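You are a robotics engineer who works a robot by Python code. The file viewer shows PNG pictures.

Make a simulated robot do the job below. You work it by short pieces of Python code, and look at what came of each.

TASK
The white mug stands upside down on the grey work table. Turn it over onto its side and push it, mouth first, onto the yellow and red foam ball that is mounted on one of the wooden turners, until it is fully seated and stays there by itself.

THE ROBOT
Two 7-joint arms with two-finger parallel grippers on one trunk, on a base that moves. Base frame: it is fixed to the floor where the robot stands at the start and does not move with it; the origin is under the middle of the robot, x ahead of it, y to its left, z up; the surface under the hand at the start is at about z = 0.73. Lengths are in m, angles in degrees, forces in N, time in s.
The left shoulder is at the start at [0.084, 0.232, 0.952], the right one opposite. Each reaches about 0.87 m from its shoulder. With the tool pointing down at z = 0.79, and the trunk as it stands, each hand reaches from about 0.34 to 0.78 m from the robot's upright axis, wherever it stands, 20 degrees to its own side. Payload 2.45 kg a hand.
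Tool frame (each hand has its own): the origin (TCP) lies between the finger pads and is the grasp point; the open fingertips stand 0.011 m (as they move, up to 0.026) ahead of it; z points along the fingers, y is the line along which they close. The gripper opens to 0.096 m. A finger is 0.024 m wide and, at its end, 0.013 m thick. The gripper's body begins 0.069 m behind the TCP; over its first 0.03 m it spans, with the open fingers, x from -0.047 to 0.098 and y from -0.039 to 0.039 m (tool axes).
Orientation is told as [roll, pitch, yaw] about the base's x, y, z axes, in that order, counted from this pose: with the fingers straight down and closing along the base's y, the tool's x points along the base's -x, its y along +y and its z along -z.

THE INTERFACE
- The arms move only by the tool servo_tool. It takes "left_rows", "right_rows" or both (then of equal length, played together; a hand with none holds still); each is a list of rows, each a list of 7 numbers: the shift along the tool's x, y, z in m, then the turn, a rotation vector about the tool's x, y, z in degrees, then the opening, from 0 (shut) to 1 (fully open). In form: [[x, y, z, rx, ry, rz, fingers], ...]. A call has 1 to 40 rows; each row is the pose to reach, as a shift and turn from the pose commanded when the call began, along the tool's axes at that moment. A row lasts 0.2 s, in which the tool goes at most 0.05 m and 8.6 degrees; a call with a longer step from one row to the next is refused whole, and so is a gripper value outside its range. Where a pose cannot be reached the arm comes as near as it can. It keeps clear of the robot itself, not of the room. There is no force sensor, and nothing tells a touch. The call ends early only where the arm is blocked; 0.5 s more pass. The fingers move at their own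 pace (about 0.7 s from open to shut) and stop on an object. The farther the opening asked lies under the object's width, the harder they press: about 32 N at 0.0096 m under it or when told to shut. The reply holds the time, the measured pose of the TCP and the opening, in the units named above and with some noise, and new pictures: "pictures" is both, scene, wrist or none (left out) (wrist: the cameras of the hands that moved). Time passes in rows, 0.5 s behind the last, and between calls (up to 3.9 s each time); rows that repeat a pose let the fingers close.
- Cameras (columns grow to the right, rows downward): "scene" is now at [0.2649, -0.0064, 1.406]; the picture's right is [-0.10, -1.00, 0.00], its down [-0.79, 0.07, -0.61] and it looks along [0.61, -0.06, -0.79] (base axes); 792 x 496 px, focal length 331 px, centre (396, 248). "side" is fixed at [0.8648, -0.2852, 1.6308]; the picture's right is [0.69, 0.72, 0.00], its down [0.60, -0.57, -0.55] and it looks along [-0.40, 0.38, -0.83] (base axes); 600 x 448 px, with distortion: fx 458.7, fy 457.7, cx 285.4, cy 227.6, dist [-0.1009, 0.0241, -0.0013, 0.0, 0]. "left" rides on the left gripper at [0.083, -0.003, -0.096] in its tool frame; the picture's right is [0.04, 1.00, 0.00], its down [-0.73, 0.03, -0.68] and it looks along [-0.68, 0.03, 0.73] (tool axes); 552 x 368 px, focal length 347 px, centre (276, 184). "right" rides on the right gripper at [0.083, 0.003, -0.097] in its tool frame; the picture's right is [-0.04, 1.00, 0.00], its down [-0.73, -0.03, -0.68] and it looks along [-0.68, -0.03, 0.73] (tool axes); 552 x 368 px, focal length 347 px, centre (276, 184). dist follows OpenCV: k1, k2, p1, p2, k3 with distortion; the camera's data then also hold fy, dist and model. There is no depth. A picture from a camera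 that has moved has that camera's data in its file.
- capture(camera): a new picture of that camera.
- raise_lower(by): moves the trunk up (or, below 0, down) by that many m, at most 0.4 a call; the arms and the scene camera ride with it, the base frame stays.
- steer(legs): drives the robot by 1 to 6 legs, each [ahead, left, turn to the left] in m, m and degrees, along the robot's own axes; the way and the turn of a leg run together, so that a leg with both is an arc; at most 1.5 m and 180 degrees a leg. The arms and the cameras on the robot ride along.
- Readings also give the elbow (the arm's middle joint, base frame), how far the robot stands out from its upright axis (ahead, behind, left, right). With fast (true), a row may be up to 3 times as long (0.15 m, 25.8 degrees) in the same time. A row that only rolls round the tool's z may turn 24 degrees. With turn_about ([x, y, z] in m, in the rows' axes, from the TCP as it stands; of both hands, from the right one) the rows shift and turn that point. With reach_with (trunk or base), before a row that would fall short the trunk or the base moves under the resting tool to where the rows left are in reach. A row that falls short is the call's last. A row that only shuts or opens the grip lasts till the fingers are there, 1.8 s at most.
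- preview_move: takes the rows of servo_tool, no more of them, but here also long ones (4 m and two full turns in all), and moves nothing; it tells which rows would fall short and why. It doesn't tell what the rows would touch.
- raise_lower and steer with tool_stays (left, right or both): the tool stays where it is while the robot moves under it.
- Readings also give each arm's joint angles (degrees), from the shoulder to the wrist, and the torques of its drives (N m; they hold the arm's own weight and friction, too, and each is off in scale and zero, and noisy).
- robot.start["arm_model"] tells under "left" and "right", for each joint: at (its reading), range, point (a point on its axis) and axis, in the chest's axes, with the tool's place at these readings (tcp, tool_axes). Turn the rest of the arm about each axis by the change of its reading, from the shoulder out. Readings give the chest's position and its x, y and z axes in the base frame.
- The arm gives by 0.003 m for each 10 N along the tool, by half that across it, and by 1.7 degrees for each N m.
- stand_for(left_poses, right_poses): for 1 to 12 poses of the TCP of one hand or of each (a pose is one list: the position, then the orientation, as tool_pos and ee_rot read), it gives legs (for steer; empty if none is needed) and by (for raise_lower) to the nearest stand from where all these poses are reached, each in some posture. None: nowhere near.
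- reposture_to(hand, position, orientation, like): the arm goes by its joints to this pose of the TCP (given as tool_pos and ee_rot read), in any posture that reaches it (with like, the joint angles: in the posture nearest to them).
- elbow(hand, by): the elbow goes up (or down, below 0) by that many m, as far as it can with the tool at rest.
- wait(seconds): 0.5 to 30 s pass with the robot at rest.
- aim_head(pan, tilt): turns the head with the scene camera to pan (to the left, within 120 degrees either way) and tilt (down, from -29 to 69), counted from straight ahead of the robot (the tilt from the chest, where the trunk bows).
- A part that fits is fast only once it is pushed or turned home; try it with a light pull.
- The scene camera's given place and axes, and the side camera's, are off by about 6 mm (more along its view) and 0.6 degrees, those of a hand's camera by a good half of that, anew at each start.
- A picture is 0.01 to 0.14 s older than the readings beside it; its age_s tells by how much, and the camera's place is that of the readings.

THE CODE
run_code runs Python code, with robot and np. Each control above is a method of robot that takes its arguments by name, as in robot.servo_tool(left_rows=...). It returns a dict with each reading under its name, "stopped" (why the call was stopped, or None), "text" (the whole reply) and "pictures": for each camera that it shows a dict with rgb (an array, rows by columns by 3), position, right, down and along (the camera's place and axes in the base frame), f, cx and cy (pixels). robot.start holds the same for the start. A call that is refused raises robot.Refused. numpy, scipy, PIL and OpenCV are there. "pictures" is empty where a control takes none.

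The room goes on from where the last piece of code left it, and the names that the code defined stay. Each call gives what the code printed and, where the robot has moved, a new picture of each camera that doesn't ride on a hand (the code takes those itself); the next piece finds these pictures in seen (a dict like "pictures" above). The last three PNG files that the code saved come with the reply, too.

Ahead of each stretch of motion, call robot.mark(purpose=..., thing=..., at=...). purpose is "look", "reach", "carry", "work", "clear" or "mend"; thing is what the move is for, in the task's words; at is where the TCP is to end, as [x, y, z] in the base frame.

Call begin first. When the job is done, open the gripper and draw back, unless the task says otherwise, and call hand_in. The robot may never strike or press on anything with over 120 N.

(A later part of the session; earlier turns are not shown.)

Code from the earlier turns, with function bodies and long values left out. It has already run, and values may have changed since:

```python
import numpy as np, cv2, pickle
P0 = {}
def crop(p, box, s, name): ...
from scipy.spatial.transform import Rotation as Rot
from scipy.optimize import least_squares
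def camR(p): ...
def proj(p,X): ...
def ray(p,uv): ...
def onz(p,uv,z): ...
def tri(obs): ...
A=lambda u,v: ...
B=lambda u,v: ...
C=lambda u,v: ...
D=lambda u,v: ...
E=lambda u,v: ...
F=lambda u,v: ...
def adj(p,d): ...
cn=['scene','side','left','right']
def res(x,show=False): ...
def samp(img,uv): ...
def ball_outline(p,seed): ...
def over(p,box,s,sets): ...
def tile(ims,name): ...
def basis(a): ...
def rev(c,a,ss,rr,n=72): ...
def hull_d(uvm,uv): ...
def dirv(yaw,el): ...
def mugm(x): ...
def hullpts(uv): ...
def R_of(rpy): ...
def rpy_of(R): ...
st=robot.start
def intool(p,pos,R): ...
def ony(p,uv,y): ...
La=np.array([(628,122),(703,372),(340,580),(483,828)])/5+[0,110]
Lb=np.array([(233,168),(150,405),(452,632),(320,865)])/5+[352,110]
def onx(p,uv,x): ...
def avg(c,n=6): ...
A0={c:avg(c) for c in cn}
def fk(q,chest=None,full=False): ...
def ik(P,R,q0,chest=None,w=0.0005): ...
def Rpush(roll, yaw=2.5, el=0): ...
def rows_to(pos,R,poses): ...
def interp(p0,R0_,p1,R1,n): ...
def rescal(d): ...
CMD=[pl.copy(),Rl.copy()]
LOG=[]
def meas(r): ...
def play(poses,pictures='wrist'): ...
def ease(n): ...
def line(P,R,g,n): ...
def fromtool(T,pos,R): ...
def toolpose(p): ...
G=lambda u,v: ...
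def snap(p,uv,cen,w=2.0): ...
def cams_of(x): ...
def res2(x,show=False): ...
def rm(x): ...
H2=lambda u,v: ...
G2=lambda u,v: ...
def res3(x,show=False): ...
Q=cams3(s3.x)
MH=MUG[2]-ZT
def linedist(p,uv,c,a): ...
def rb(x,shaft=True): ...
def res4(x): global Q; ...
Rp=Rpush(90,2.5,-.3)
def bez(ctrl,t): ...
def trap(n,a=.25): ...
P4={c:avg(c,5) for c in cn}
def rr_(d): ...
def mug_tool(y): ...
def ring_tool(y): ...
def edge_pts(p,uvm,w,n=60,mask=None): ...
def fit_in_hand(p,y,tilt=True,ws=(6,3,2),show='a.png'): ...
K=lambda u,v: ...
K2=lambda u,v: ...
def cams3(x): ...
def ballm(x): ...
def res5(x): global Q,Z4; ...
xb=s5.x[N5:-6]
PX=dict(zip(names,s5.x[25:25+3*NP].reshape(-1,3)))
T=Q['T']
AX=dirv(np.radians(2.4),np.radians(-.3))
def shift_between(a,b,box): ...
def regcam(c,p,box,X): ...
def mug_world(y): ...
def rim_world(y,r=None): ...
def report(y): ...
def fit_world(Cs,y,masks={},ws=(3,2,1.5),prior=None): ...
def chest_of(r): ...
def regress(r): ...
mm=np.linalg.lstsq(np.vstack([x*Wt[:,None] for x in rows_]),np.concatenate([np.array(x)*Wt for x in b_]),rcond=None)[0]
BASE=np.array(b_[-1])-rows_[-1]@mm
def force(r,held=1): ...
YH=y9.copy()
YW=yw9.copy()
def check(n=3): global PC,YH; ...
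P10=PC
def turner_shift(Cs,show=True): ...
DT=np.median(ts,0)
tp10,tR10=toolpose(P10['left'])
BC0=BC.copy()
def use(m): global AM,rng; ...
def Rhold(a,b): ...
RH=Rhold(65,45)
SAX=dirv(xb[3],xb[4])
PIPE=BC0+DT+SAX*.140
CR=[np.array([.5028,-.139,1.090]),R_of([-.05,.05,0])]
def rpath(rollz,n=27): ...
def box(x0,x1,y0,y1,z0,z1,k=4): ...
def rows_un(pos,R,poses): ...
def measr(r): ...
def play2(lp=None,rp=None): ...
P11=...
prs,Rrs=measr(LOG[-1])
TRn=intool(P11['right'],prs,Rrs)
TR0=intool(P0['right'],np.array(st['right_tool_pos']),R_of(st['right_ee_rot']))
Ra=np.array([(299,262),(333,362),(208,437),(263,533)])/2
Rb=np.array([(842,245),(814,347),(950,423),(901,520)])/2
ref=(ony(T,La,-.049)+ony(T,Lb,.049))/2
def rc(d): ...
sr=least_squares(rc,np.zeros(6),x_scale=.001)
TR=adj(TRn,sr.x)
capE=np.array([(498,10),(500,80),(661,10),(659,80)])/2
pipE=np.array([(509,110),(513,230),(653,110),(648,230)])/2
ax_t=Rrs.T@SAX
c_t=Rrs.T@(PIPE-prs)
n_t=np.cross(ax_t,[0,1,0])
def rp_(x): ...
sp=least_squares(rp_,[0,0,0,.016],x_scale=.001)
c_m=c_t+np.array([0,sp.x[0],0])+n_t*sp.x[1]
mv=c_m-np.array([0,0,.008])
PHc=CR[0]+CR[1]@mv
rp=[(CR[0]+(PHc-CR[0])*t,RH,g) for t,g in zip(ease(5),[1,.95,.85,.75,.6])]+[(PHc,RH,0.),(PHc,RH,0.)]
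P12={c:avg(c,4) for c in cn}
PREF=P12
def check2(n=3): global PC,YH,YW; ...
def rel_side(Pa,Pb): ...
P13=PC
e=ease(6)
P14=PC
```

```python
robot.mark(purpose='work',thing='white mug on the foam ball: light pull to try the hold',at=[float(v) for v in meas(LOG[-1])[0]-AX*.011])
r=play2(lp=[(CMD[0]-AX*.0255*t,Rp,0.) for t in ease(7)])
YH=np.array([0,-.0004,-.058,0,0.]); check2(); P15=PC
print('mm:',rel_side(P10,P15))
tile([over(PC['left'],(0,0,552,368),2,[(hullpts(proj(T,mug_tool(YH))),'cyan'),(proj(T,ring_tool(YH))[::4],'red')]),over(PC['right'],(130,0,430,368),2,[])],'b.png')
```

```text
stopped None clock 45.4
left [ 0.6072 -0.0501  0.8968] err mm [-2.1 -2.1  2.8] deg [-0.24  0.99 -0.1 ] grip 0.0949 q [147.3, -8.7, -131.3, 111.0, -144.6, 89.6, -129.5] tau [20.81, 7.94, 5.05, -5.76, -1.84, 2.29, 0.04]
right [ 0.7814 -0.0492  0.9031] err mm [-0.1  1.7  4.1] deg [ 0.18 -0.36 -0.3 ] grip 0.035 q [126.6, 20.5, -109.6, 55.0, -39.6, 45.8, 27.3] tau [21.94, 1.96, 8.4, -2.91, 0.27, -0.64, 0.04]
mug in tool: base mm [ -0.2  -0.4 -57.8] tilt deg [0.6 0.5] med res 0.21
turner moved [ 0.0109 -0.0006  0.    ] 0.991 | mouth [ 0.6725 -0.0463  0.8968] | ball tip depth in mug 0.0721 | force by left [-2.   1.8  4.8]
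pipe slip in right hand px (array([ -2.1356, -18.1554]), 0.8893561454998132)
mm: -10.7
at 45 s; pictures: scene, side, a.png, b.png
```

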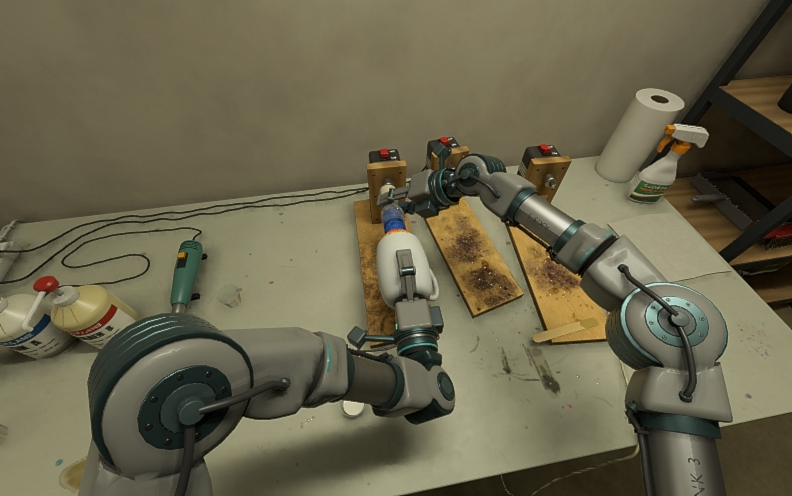

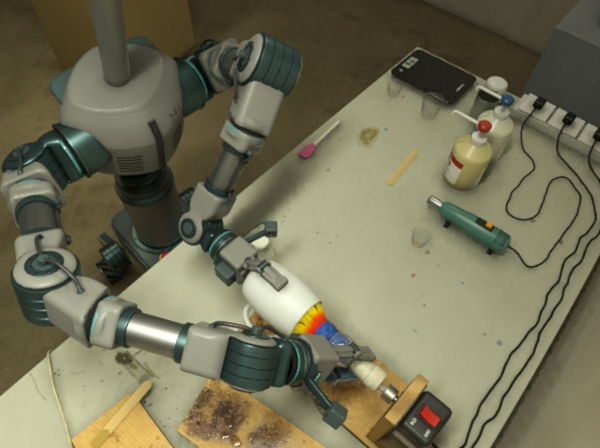

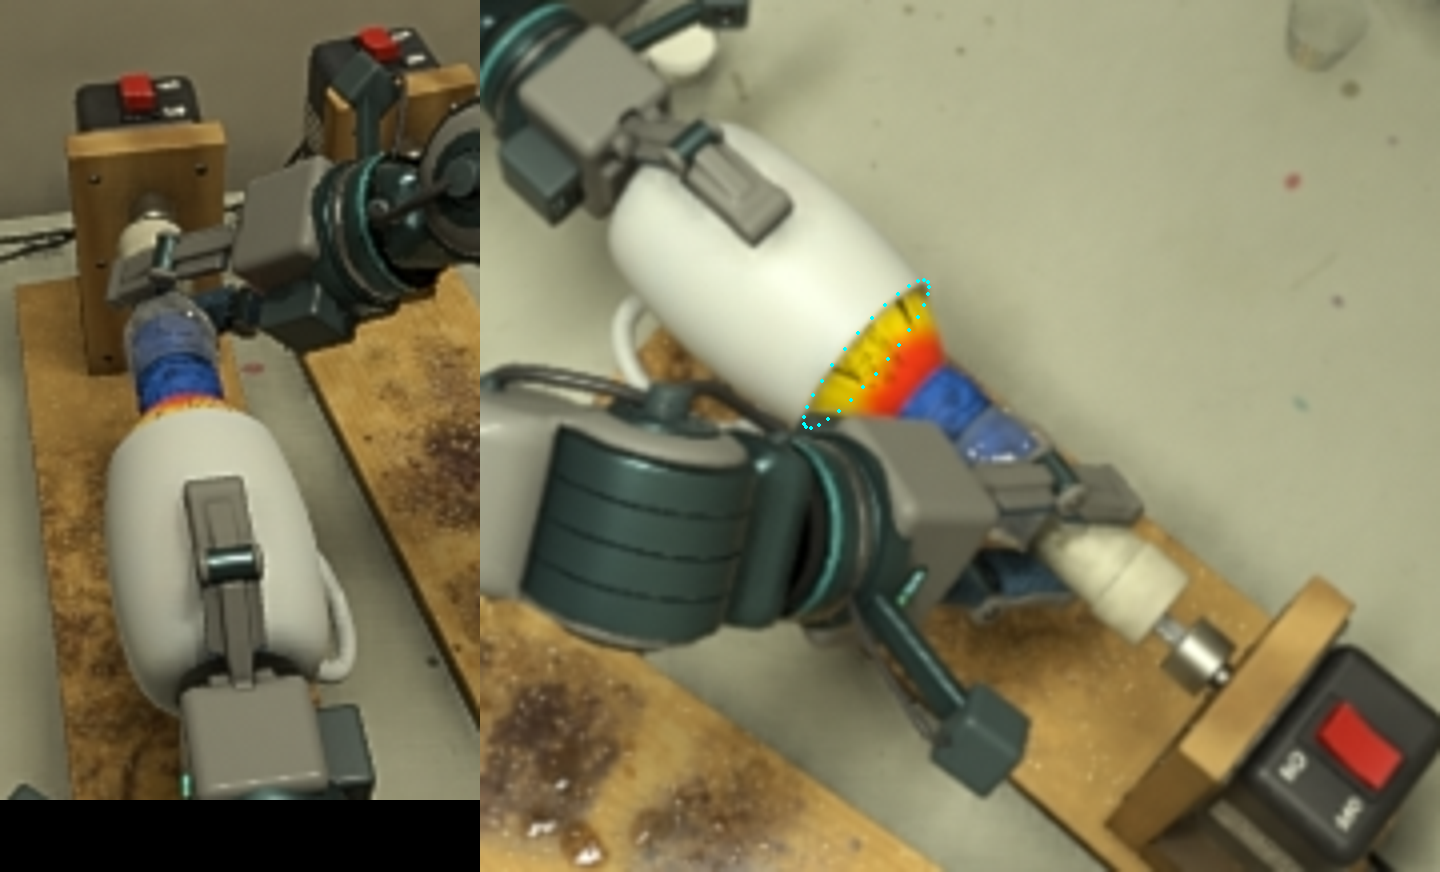

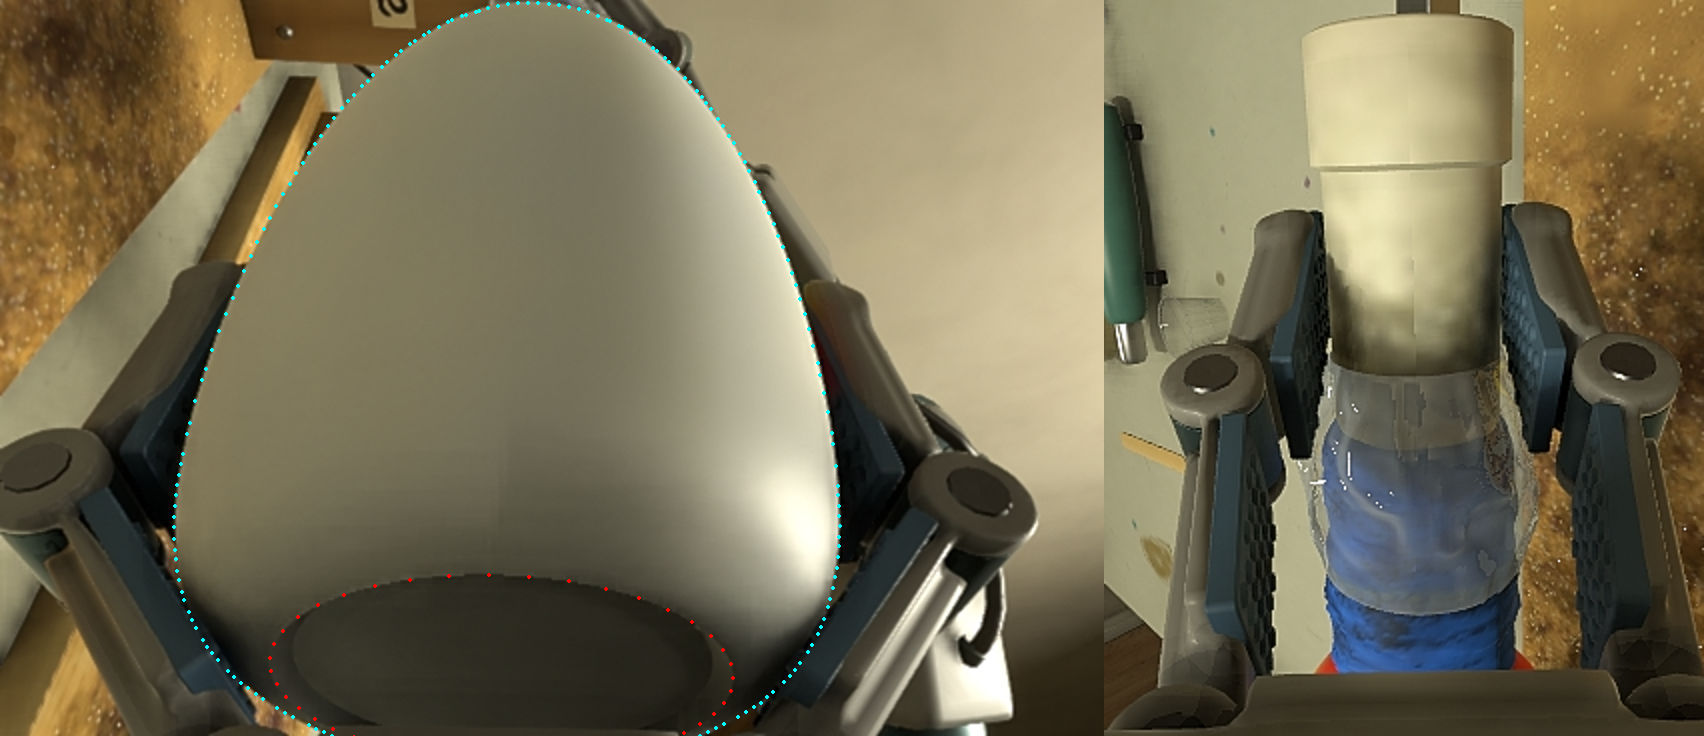

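```python
P15={c:avg(c,8) for c in cn}
tile([over(P_['side'],(355,360,425,430),8,[]) for P_ in (P10,P14,P15)],'a.png')
tile([over(P_['right'],(220,0,350,130),4,[]) for P_ in (P12,P14,P15)],'b.png')
tile([over(P_['scene'],(365,165,425,245),8,[]) for P_ in (P10,P14,P15)],'c.png')
def side_move(Pa,Pb,box,X):
    S=Q['side']; sh,cc=shift_between(Pa['side']['rgb'],Pb['side']['rgb'],box); return sh.round(2),round(cc,3),(onz(S,proj(S,X)[0]+sh,X[2])[0]-X)
for nm,box,X in [('cap',(372,372,392,392),np.array([.835,-.042,.91])),('motor',(410,395,445,440),np.array([.92,-.04,.935])),('red band',(322,322,336,336),np.array([.71,-.04,.92])),('mug',(280,300,330,325),np.array([.66,-.04,.93]))]:
    print(nm,'10->14',side_move(P10,P14,box,X),'10->15',side_move(P10,P15,box,X))
for r_ in LOG[-6:]: print(r_['right_tool_pos'],r_['right_ee_rot'],r_['left_tool_pos'],r_['left_ee_rot'],r_['chest position'],r_['robot x, y, heading'])
```

```text
cap 10->14 (array([-3.79, -1.45]), 0.958, array([-0.0056, -0.0025,  0.    ])) 10->15 (array([-7.56, -8.04]), 0.949, array([-0.0166,  0.0012,  0.    ]))
motor 10->14 (array([-3.84, -2.21]), 0.996, array([-0.006 , -0.0015,  0.    ])) 10->15 (array([-3.81, -2.19]), 0.997, array([-0.0059, -0.0015,  0.    ]))
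red band 10->14 (array([-3.57, -1.89]), 0.992, array([-0.0063, -0.0018,  0.    ])) 10->15 (array([-8.3 , -6.72]), 0.991, array([-0.0176, -0.0013,  0.    ]))
mug 10->14 (array([-3.56, -1.41]), 0.996, array([-0.0059, -0.0024,  0.    ])) 10->15 (array([-7.79, -6.48]), 0.997, array([-0.0173, -0.001 ,  0.    ]))
[0.5023, -0.1404, 1.0894] [0.0, 0.1, 0.0] [0.6201, -0.0484, 0.8965] [89.0, -0.4, -87.7] [0.0709, -0.0009, 0.957] [0.0017, -0.0007, 0.0]
[0.7845, -0.0777, 0.9331] [-47.6, 17.1, 164.4] [0.6203, -0.0484, 0.8965] [89.0, -0.4, -87.6] [0.0713, -0.0008, 0.9571] [0.0017, -0.0007, 0.0]
[0.8039, -0.0494, 0.9005] [-47.8, 17.0, 164.1] [0.6216, -0.0498, 0.8959] [89.0, -0.3, -87.6] [0.0717, -0.0018, 0.9582] [0.0017, -0.0007, 0.0]
[0.8029, -0.0511, 0.9007] [-48.1, 17.3, 163.1] [0.6217, -0.0498, 0.8979] [88.5, -0.1, -87.7] [0.0713, -0.0001, 0.9577] [0.0018, -0.0007, 0.0]
[0.7916, -0.0532, 0.9017] [-48.3, 17.9, 162.4] [0.6197, -0.0518, 0.8982] [87.9, -0.1, -88.1] [0.0751, -0.0003, 0.9501] [0.0017, -0.0007, 0.0]
[0.7814, -0.0492, 0.9031] [-48.0, 17.4, 163.8] [0.6072, -0.0501, 0.8968] [88.7, -0.2, -87.6] [0.0742, -0.001, 0.9485] [0.0017, -0.0007, 0.0]
at 45 s; pictures: a.png, b.png, c.png
```

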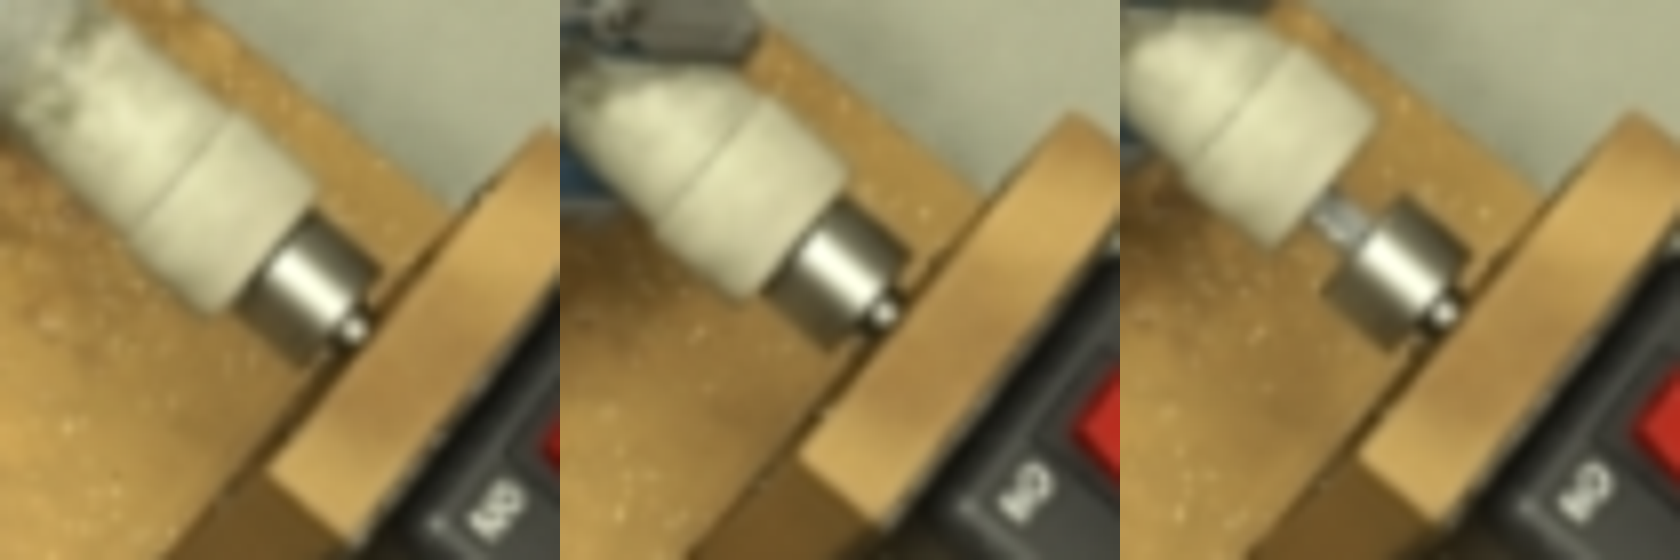

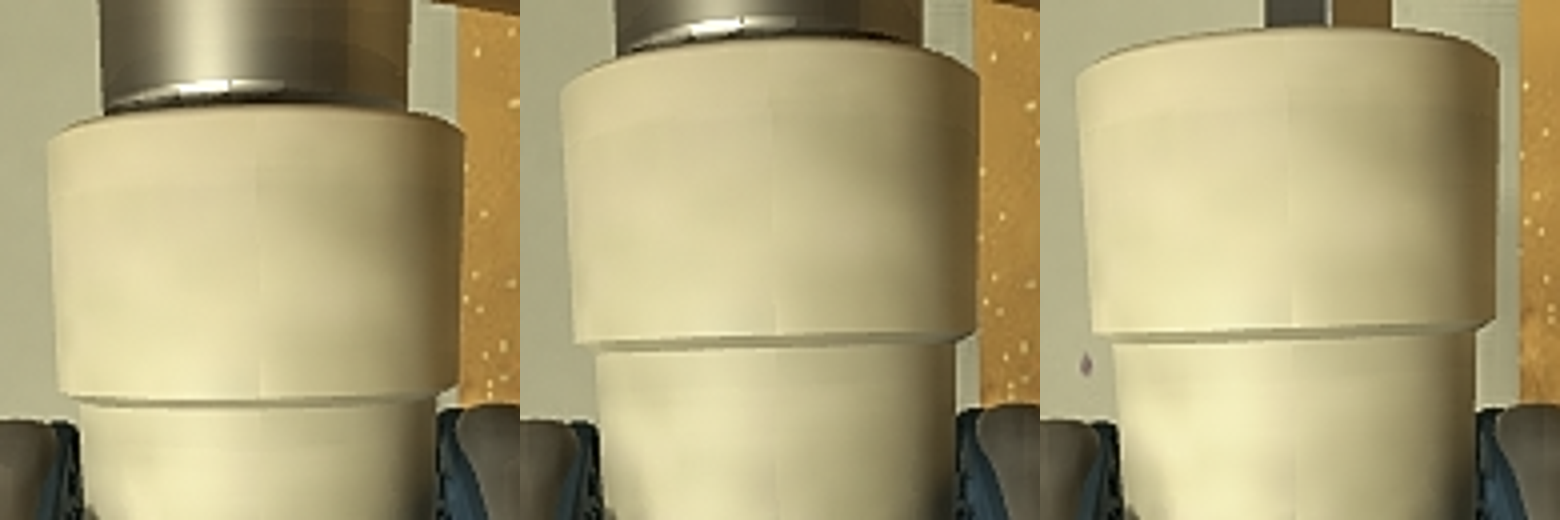

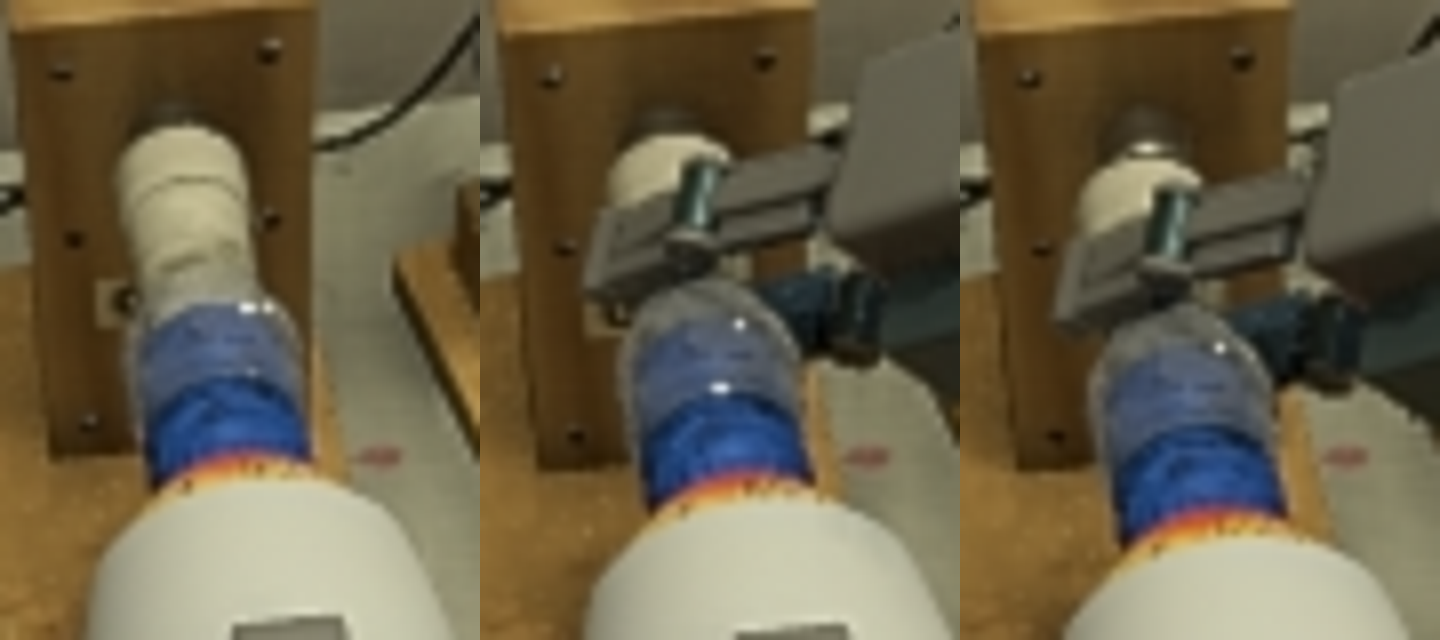

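```python
tile([over(A0['scene'],(438,158,468,188),16,[]),over(A0['right'],(230,256,270,296),12,[]),over(P4['left'],(240,188,276,224),13,[])],'a.png')
tile([over(P15['scene'],(535,168,565,198),16,[]),over(P15['side'],(375,375,410,410),14,[]),over(P15['right'],(255,0,325,40),10,[])],'b.png')
```

```text
at 45 s; pictures: a.png, b.png
```

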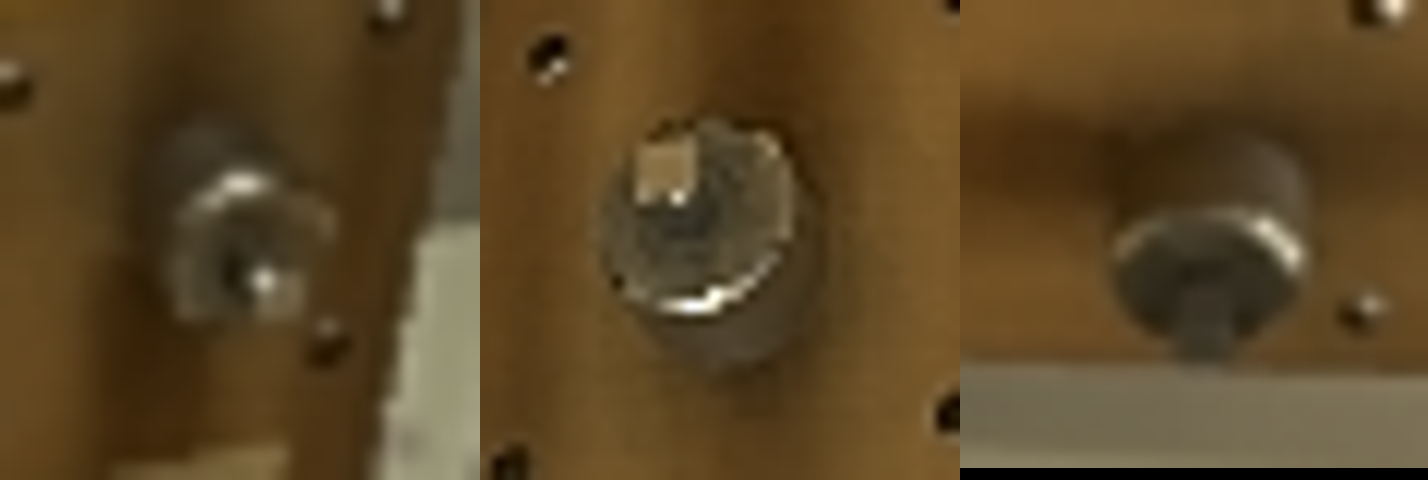

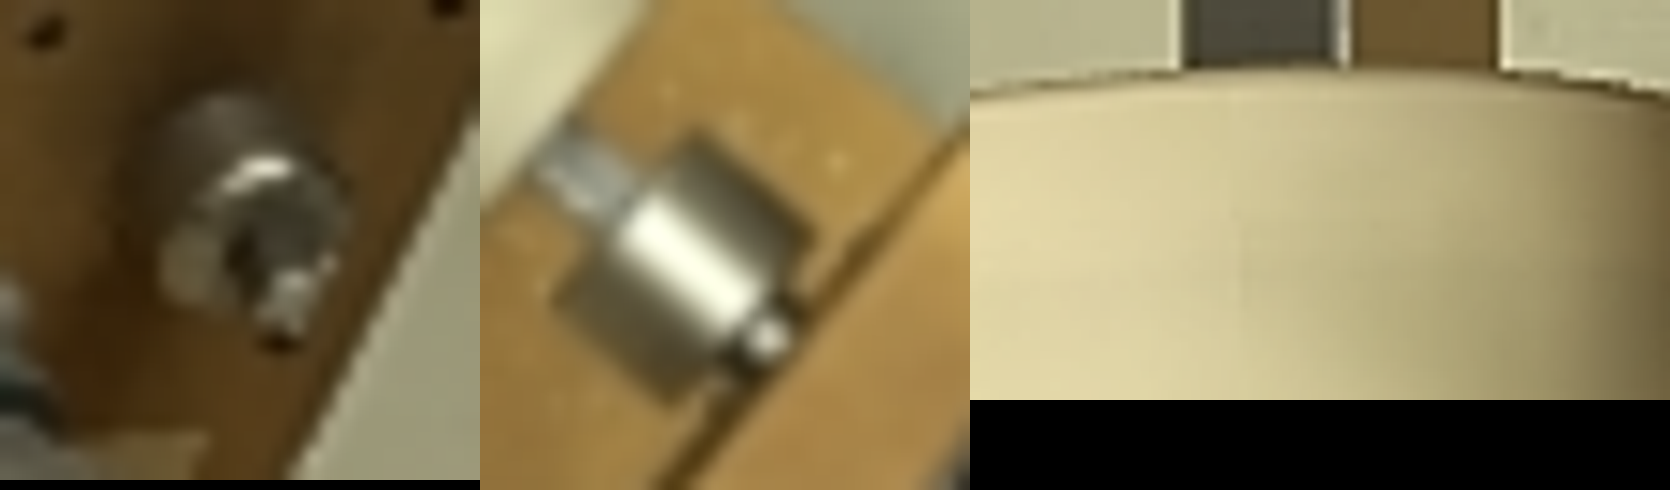

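```python
def both_rigid(rotvec_deg,piv,shift,n):
    lp=[];rp=[]
    for t in ease(n):
        Rm=Rot.from_rotvec(np.radians(rotvec_deg)*t).as_matrix()
        lp.append((piv+Rm@(CMD[0]-piv)+np.array(shift)*t,Rm@CMD[1],0.)); rp.append((piv+Rm@(CR[0]-piv)+np.array(shift)*t,Rm@CR[1],0.))
    return lp,rp
def edges_row(p,v0,v1,u,w=5):
    us=np.arange(u-w,u+w,.1); c=np.mean([samp(p['rgb'],np.c_[us,np.full_like(us,v)]) for v in np.arange(v0,v1)],0)
    return us[np.linalg.norm(np.gradient(c,axis=0),axis=1).argmax()]
def align_check():
    global PC
    PC={c:avg(c,6) for c in cn}
    for nm,box,X in [('cap',(372,372,392,392),np.array([.835,-.042,.91])),('motor',(410,395,445,440),np.array([.92,-.04,.935])),('red band',(322,322,336,336),np.array([.71,-.04,.92])),('mug',(280,300,330,325),np.array([.66,-.04,.93]))]:
        print(nm,side_move(P10,PC,box,X))
    print('force by left',force(LOG[-1]).round(1))
    tile([over(PC['side'],(355,360,425,430),8,[]),over(PC['right'],(220,0,350,130),4,[]),over(PC['scene'],(365,165,425,245),7,[])],'a.png')
    tile([over(PC['side'],(210,230,450,448),4,[]),over(PC['left'],(0,0,552,368),1,[])],'b.png')
robot.mark(purpose='mend',thing="the turner's shaft, back onto the motor's stub",at=[float(v) for v in measr(LOG[-1])[0]+SAX*.012+[0,-.002,-.0015]])
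r=play2(*both_rigid(np.array([0,.51,-.67]),CMD[0].copy(),[0,0,0],3)); align_check()
```

```text
stopped None clock 46.5
left [ 0.6068 -0.05    0.8965] err mm [-2.5 -2.   2.5] deg [-0.35  0.88 -0.23] grip 0.0949 q [147.6, -8.2, -131.3, 111.6, -145.2, 88.8, -129.4] tau [20.61, 7.83, 5.29, -6.1, -2.19, 2.55, 0.02]
right [ 0.7811 -0.0522  0.9012] err mm [-0.3  0.7  3.8] deg [ 0.28 -0.17 -0.06] grip 0.035 q [126.7, 20.7, -110.0, 55.3, -39.6, 45.8, 28.2] tau [20.76, 1.11, 7.98, -3.36, 0.1, -0.64, -0.01]
cap (array([-9.31, -6.27]), 0.96, array([-0.0167, -0.0028,  0.    ]))
motor (array([-3.8 , -2.19]), 0.997, array([-0.0059, -0.0015,  0.    ]))
red band (array([-8.51, -5.97]), 0.996, array([-0.0169, -0.0025,  0.    ]))
mug (array([-8.15, -5.86]), 0.996, array([-0.0169, -0.0022,  0.    ]))
force by left [-2.4  1.3  6.3]
at 46 s; pictures: scene, side, a.png, b.png
```

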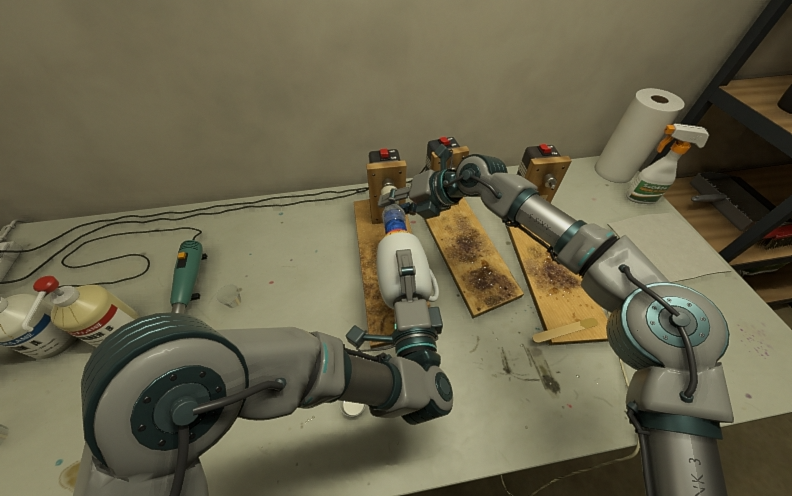

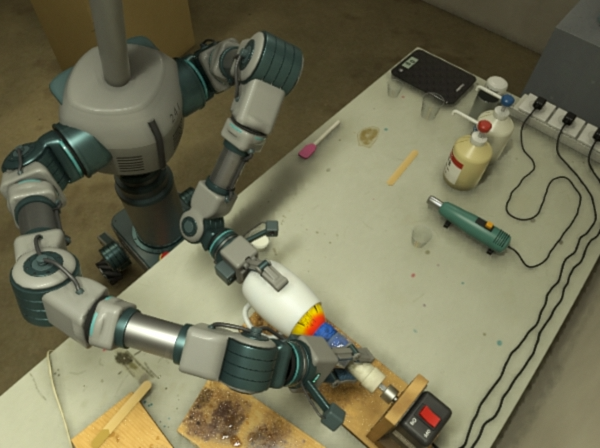

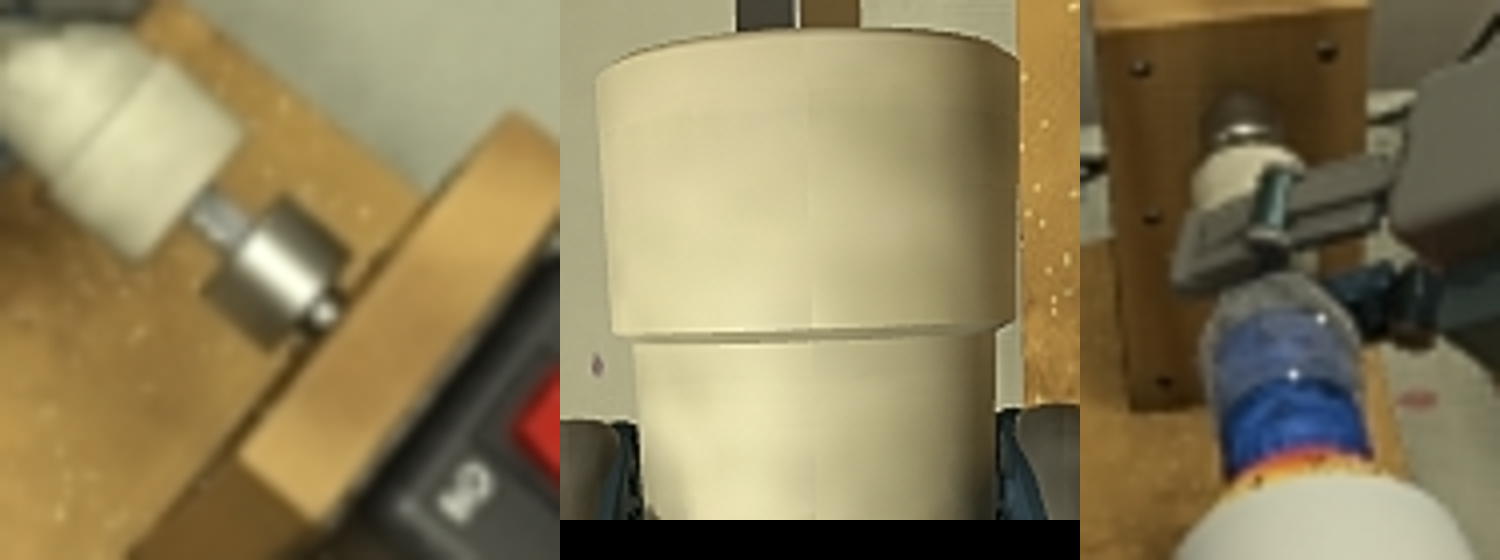

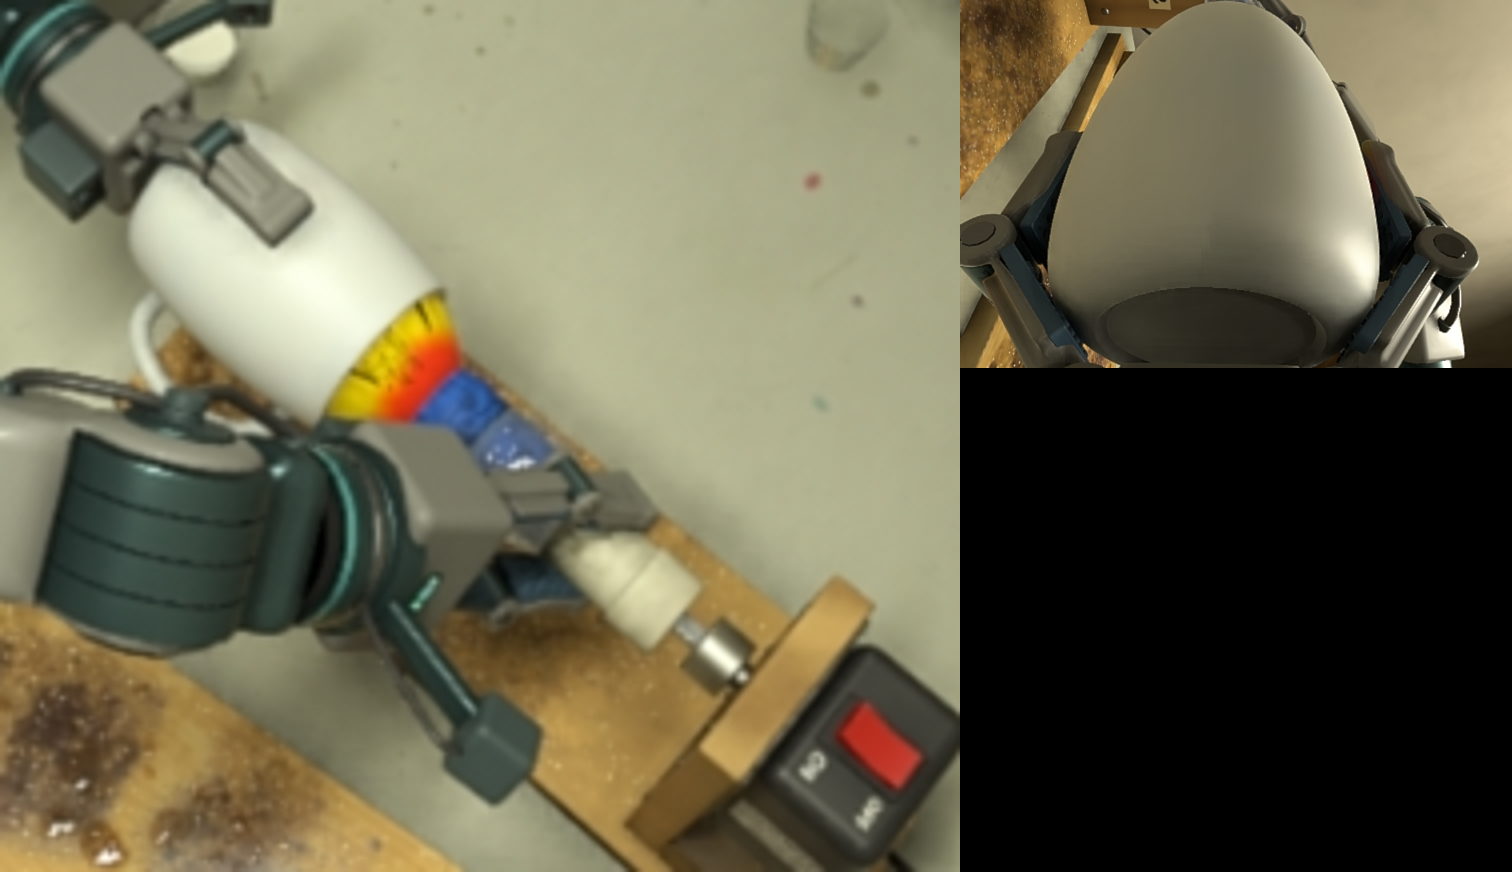

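```python
P16=PC
lp=[];rp=[]
for s_,l_ in zip([0,.001,.0035,.007,.010,.012,.013],[.8,1,1,1,1,1,1]):
    d=AX*s_+np.array([0,.0008,.0001])*l_
    lp.append((CMD[0]+d,CMD[1],0.)); rp.append((CR[0]+d,CR[1],0.))
r=play2(lp,rp); align_check()
```

```text
stopped None clock 48.0
left [ 0.6195 -0.0492  0.8966] err mm [-2.8 -2.5  2.6] deg [-0.15  1.09 -0.43] grip 0.0949 q [147.2, -7.9, -132.2, 109.8, -145.8, 86.8, -130.1] tau [21.11, 8.24, 4.83, -6.85, -2.19, 2.63, 0.03]
right [ 0.7929 -0.0497  0.9014] err mm [-1.5  1.9  3.9] deg [ 0.18  0.17 -0.12] grip 0.035 q [125.1, 18.0, -108.6, 48.9, -38.7, 48.7, 25.8] tau [21.16, 2.13, 7.85, -4.14, -0.24, -1.45, 0.0]
cap (array([-3.01, -1.74]), 0.97, array([-0.0051, -0.0013,  0.    ]))
motor (array([-3.66, -2.04]), 0.997, array([-0.0056, -0.0015,  0.    ]))
red band (array([-3.02, -1.92]), 0.993, array([-0.0057, -0.0011,  0.    ]))
mug (array([-2.34, -1.78]), 0.997, array([-0.005 , -0.0005,  0.    ]))
force by left [-0.7  1.7  6.5]
at 48 s; pictures: scene, side, a.png, b.png
```

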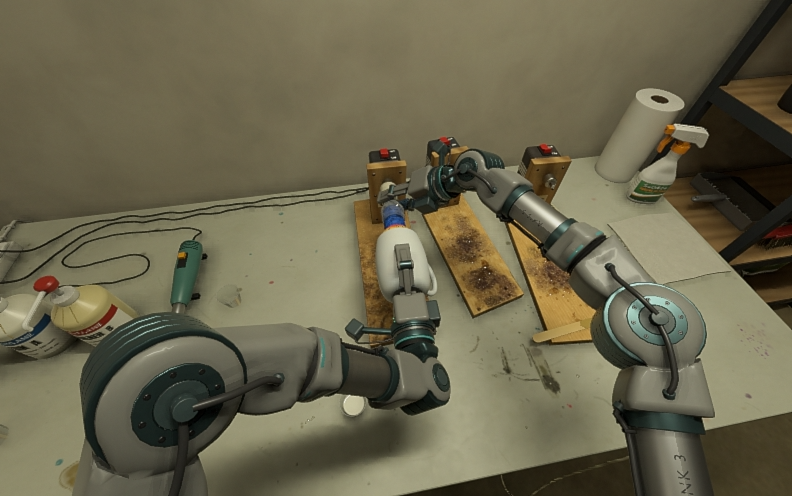

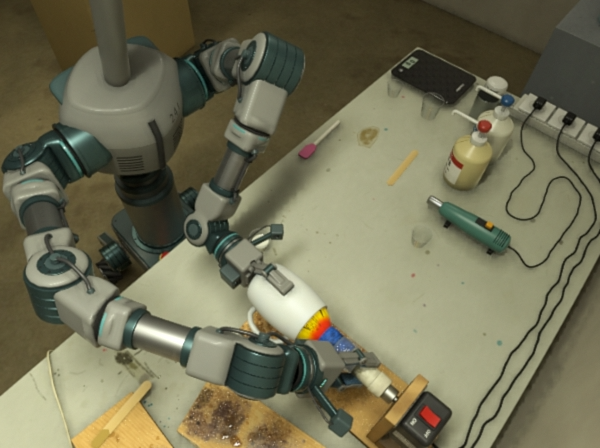

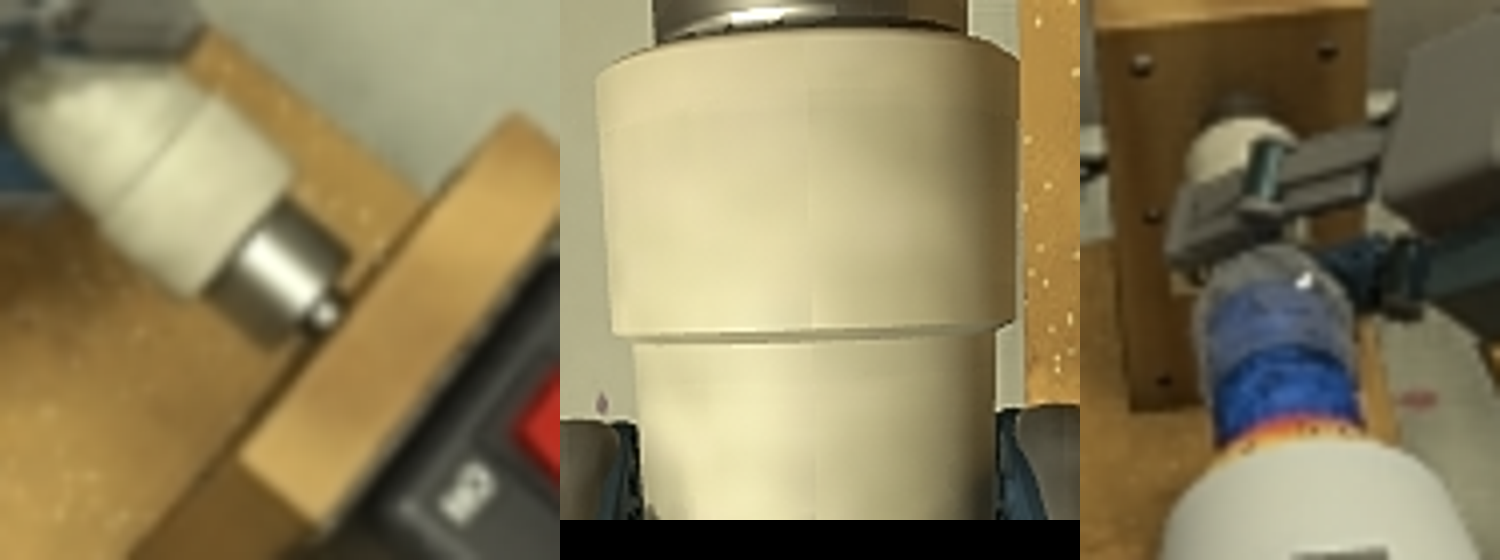

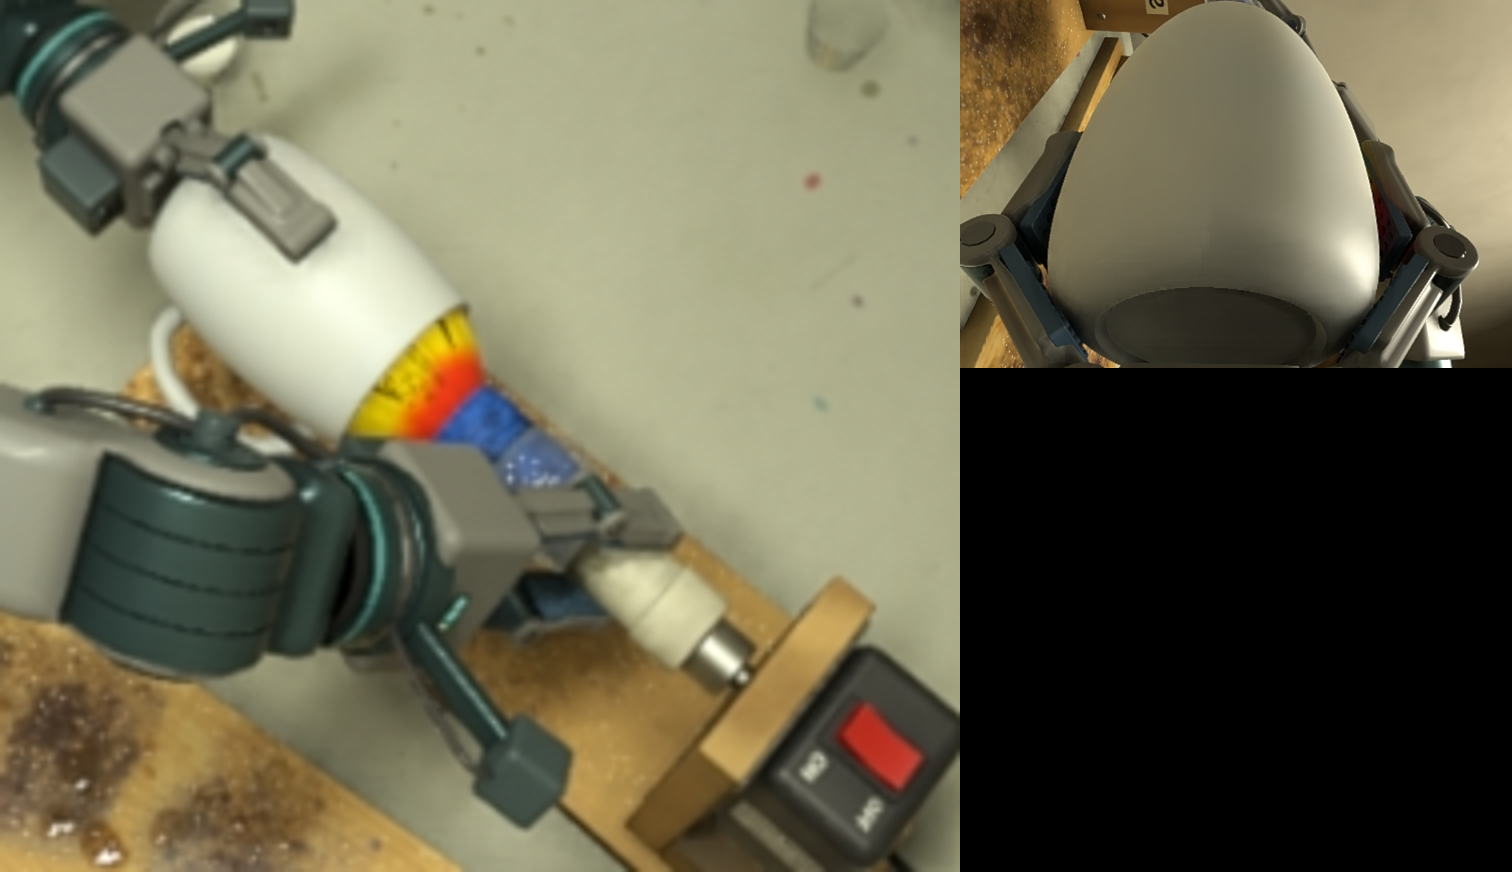

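```python
P17=PC
robot.mark(purpose='clear',thing='white mug',at=[float(v) for v in meas(LOG[-1])[0]-AX*.11])
Rn=Rot.from_rotvec(np.radians([0,.6,0])).as_matrix()@CMD[1]; Pn=CMD[0]+[0,0,-.0013]
r=play2(lp=[(Pn,Rn,1.),(Pn,Rn,1.)]); align_check(); P18=PC
YH=fit_in_hand(PC['left'],YH,True,ws=(5,3,2),show='c.png'); print('force, no load assumed',force(LOG[-1],0).round(1))
Cm,Jv,_=regress(LOG[-1]); print('torque residual',(np.array(LOG[-1]['left_joint torques'])-np.c_[Cm,0*Jv@[0,0,9.81]]@mm-BASE).round(2),'per N up',Jv[:,2].round(3))
```

```text
stopped None clock 48.7
left [ 0.6192 -0.0485  0.8972] err mm [-3.1 -1.8  4.5] deg [-0.22 -0.62  0.27] grip 0.0962 q [146.9, -8.3, -132.5, 109.4, -146.0, 87.7, -129.6] tau [14.98, 5.05, 4.18, -4.17, -0.76, 0.42, 0.02]
right [ 0.7931 -0.0522  0.9015] err mm [-1.3 -0.6  4. ] deg [ 0.18  0.17 -0.12] grip 0.035 q [124.9, 17.8, -108.5, 48.2, -38.6, 49.2, 25.4] tau [21.11, 0.0, 8.13, -2.46, 0.23, -1.29, 0.01]
cap (array([-3.32, -1.37]), 0.966, array([-0.0051, -0.0021,  0.    ]))
motor (array([-3.43, -1.83]), 0.997, array([-0.0052, -0.0015,  0.    ]))
red band (array([-2.97, -1.86]), 0.994, array([-0.0056, -0.0011,  0.    ]))
mug (array([-2.8 , -1.47]), 0.997, array([-0.0051, -0.0015,  0.    ]))
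force by left [ 0.5 -0.3 -5.8]
mug in tool: base mm [ -2.2   0.9 -57.9] tilt deg [ 0.4 -0.6] med res 0.25
force, no load assumed [ 0.5 -0.3 -1.4]
torque residual [-0.83 -0.56 -0.19  0.15  0.16 -0.25 -0.02] per N up [ 0.527  0.173  0.141 -0.277 -0.132  0.159  0.   ]
at 49 s; pictures: scene, side, a.png, b.png, c.png
```

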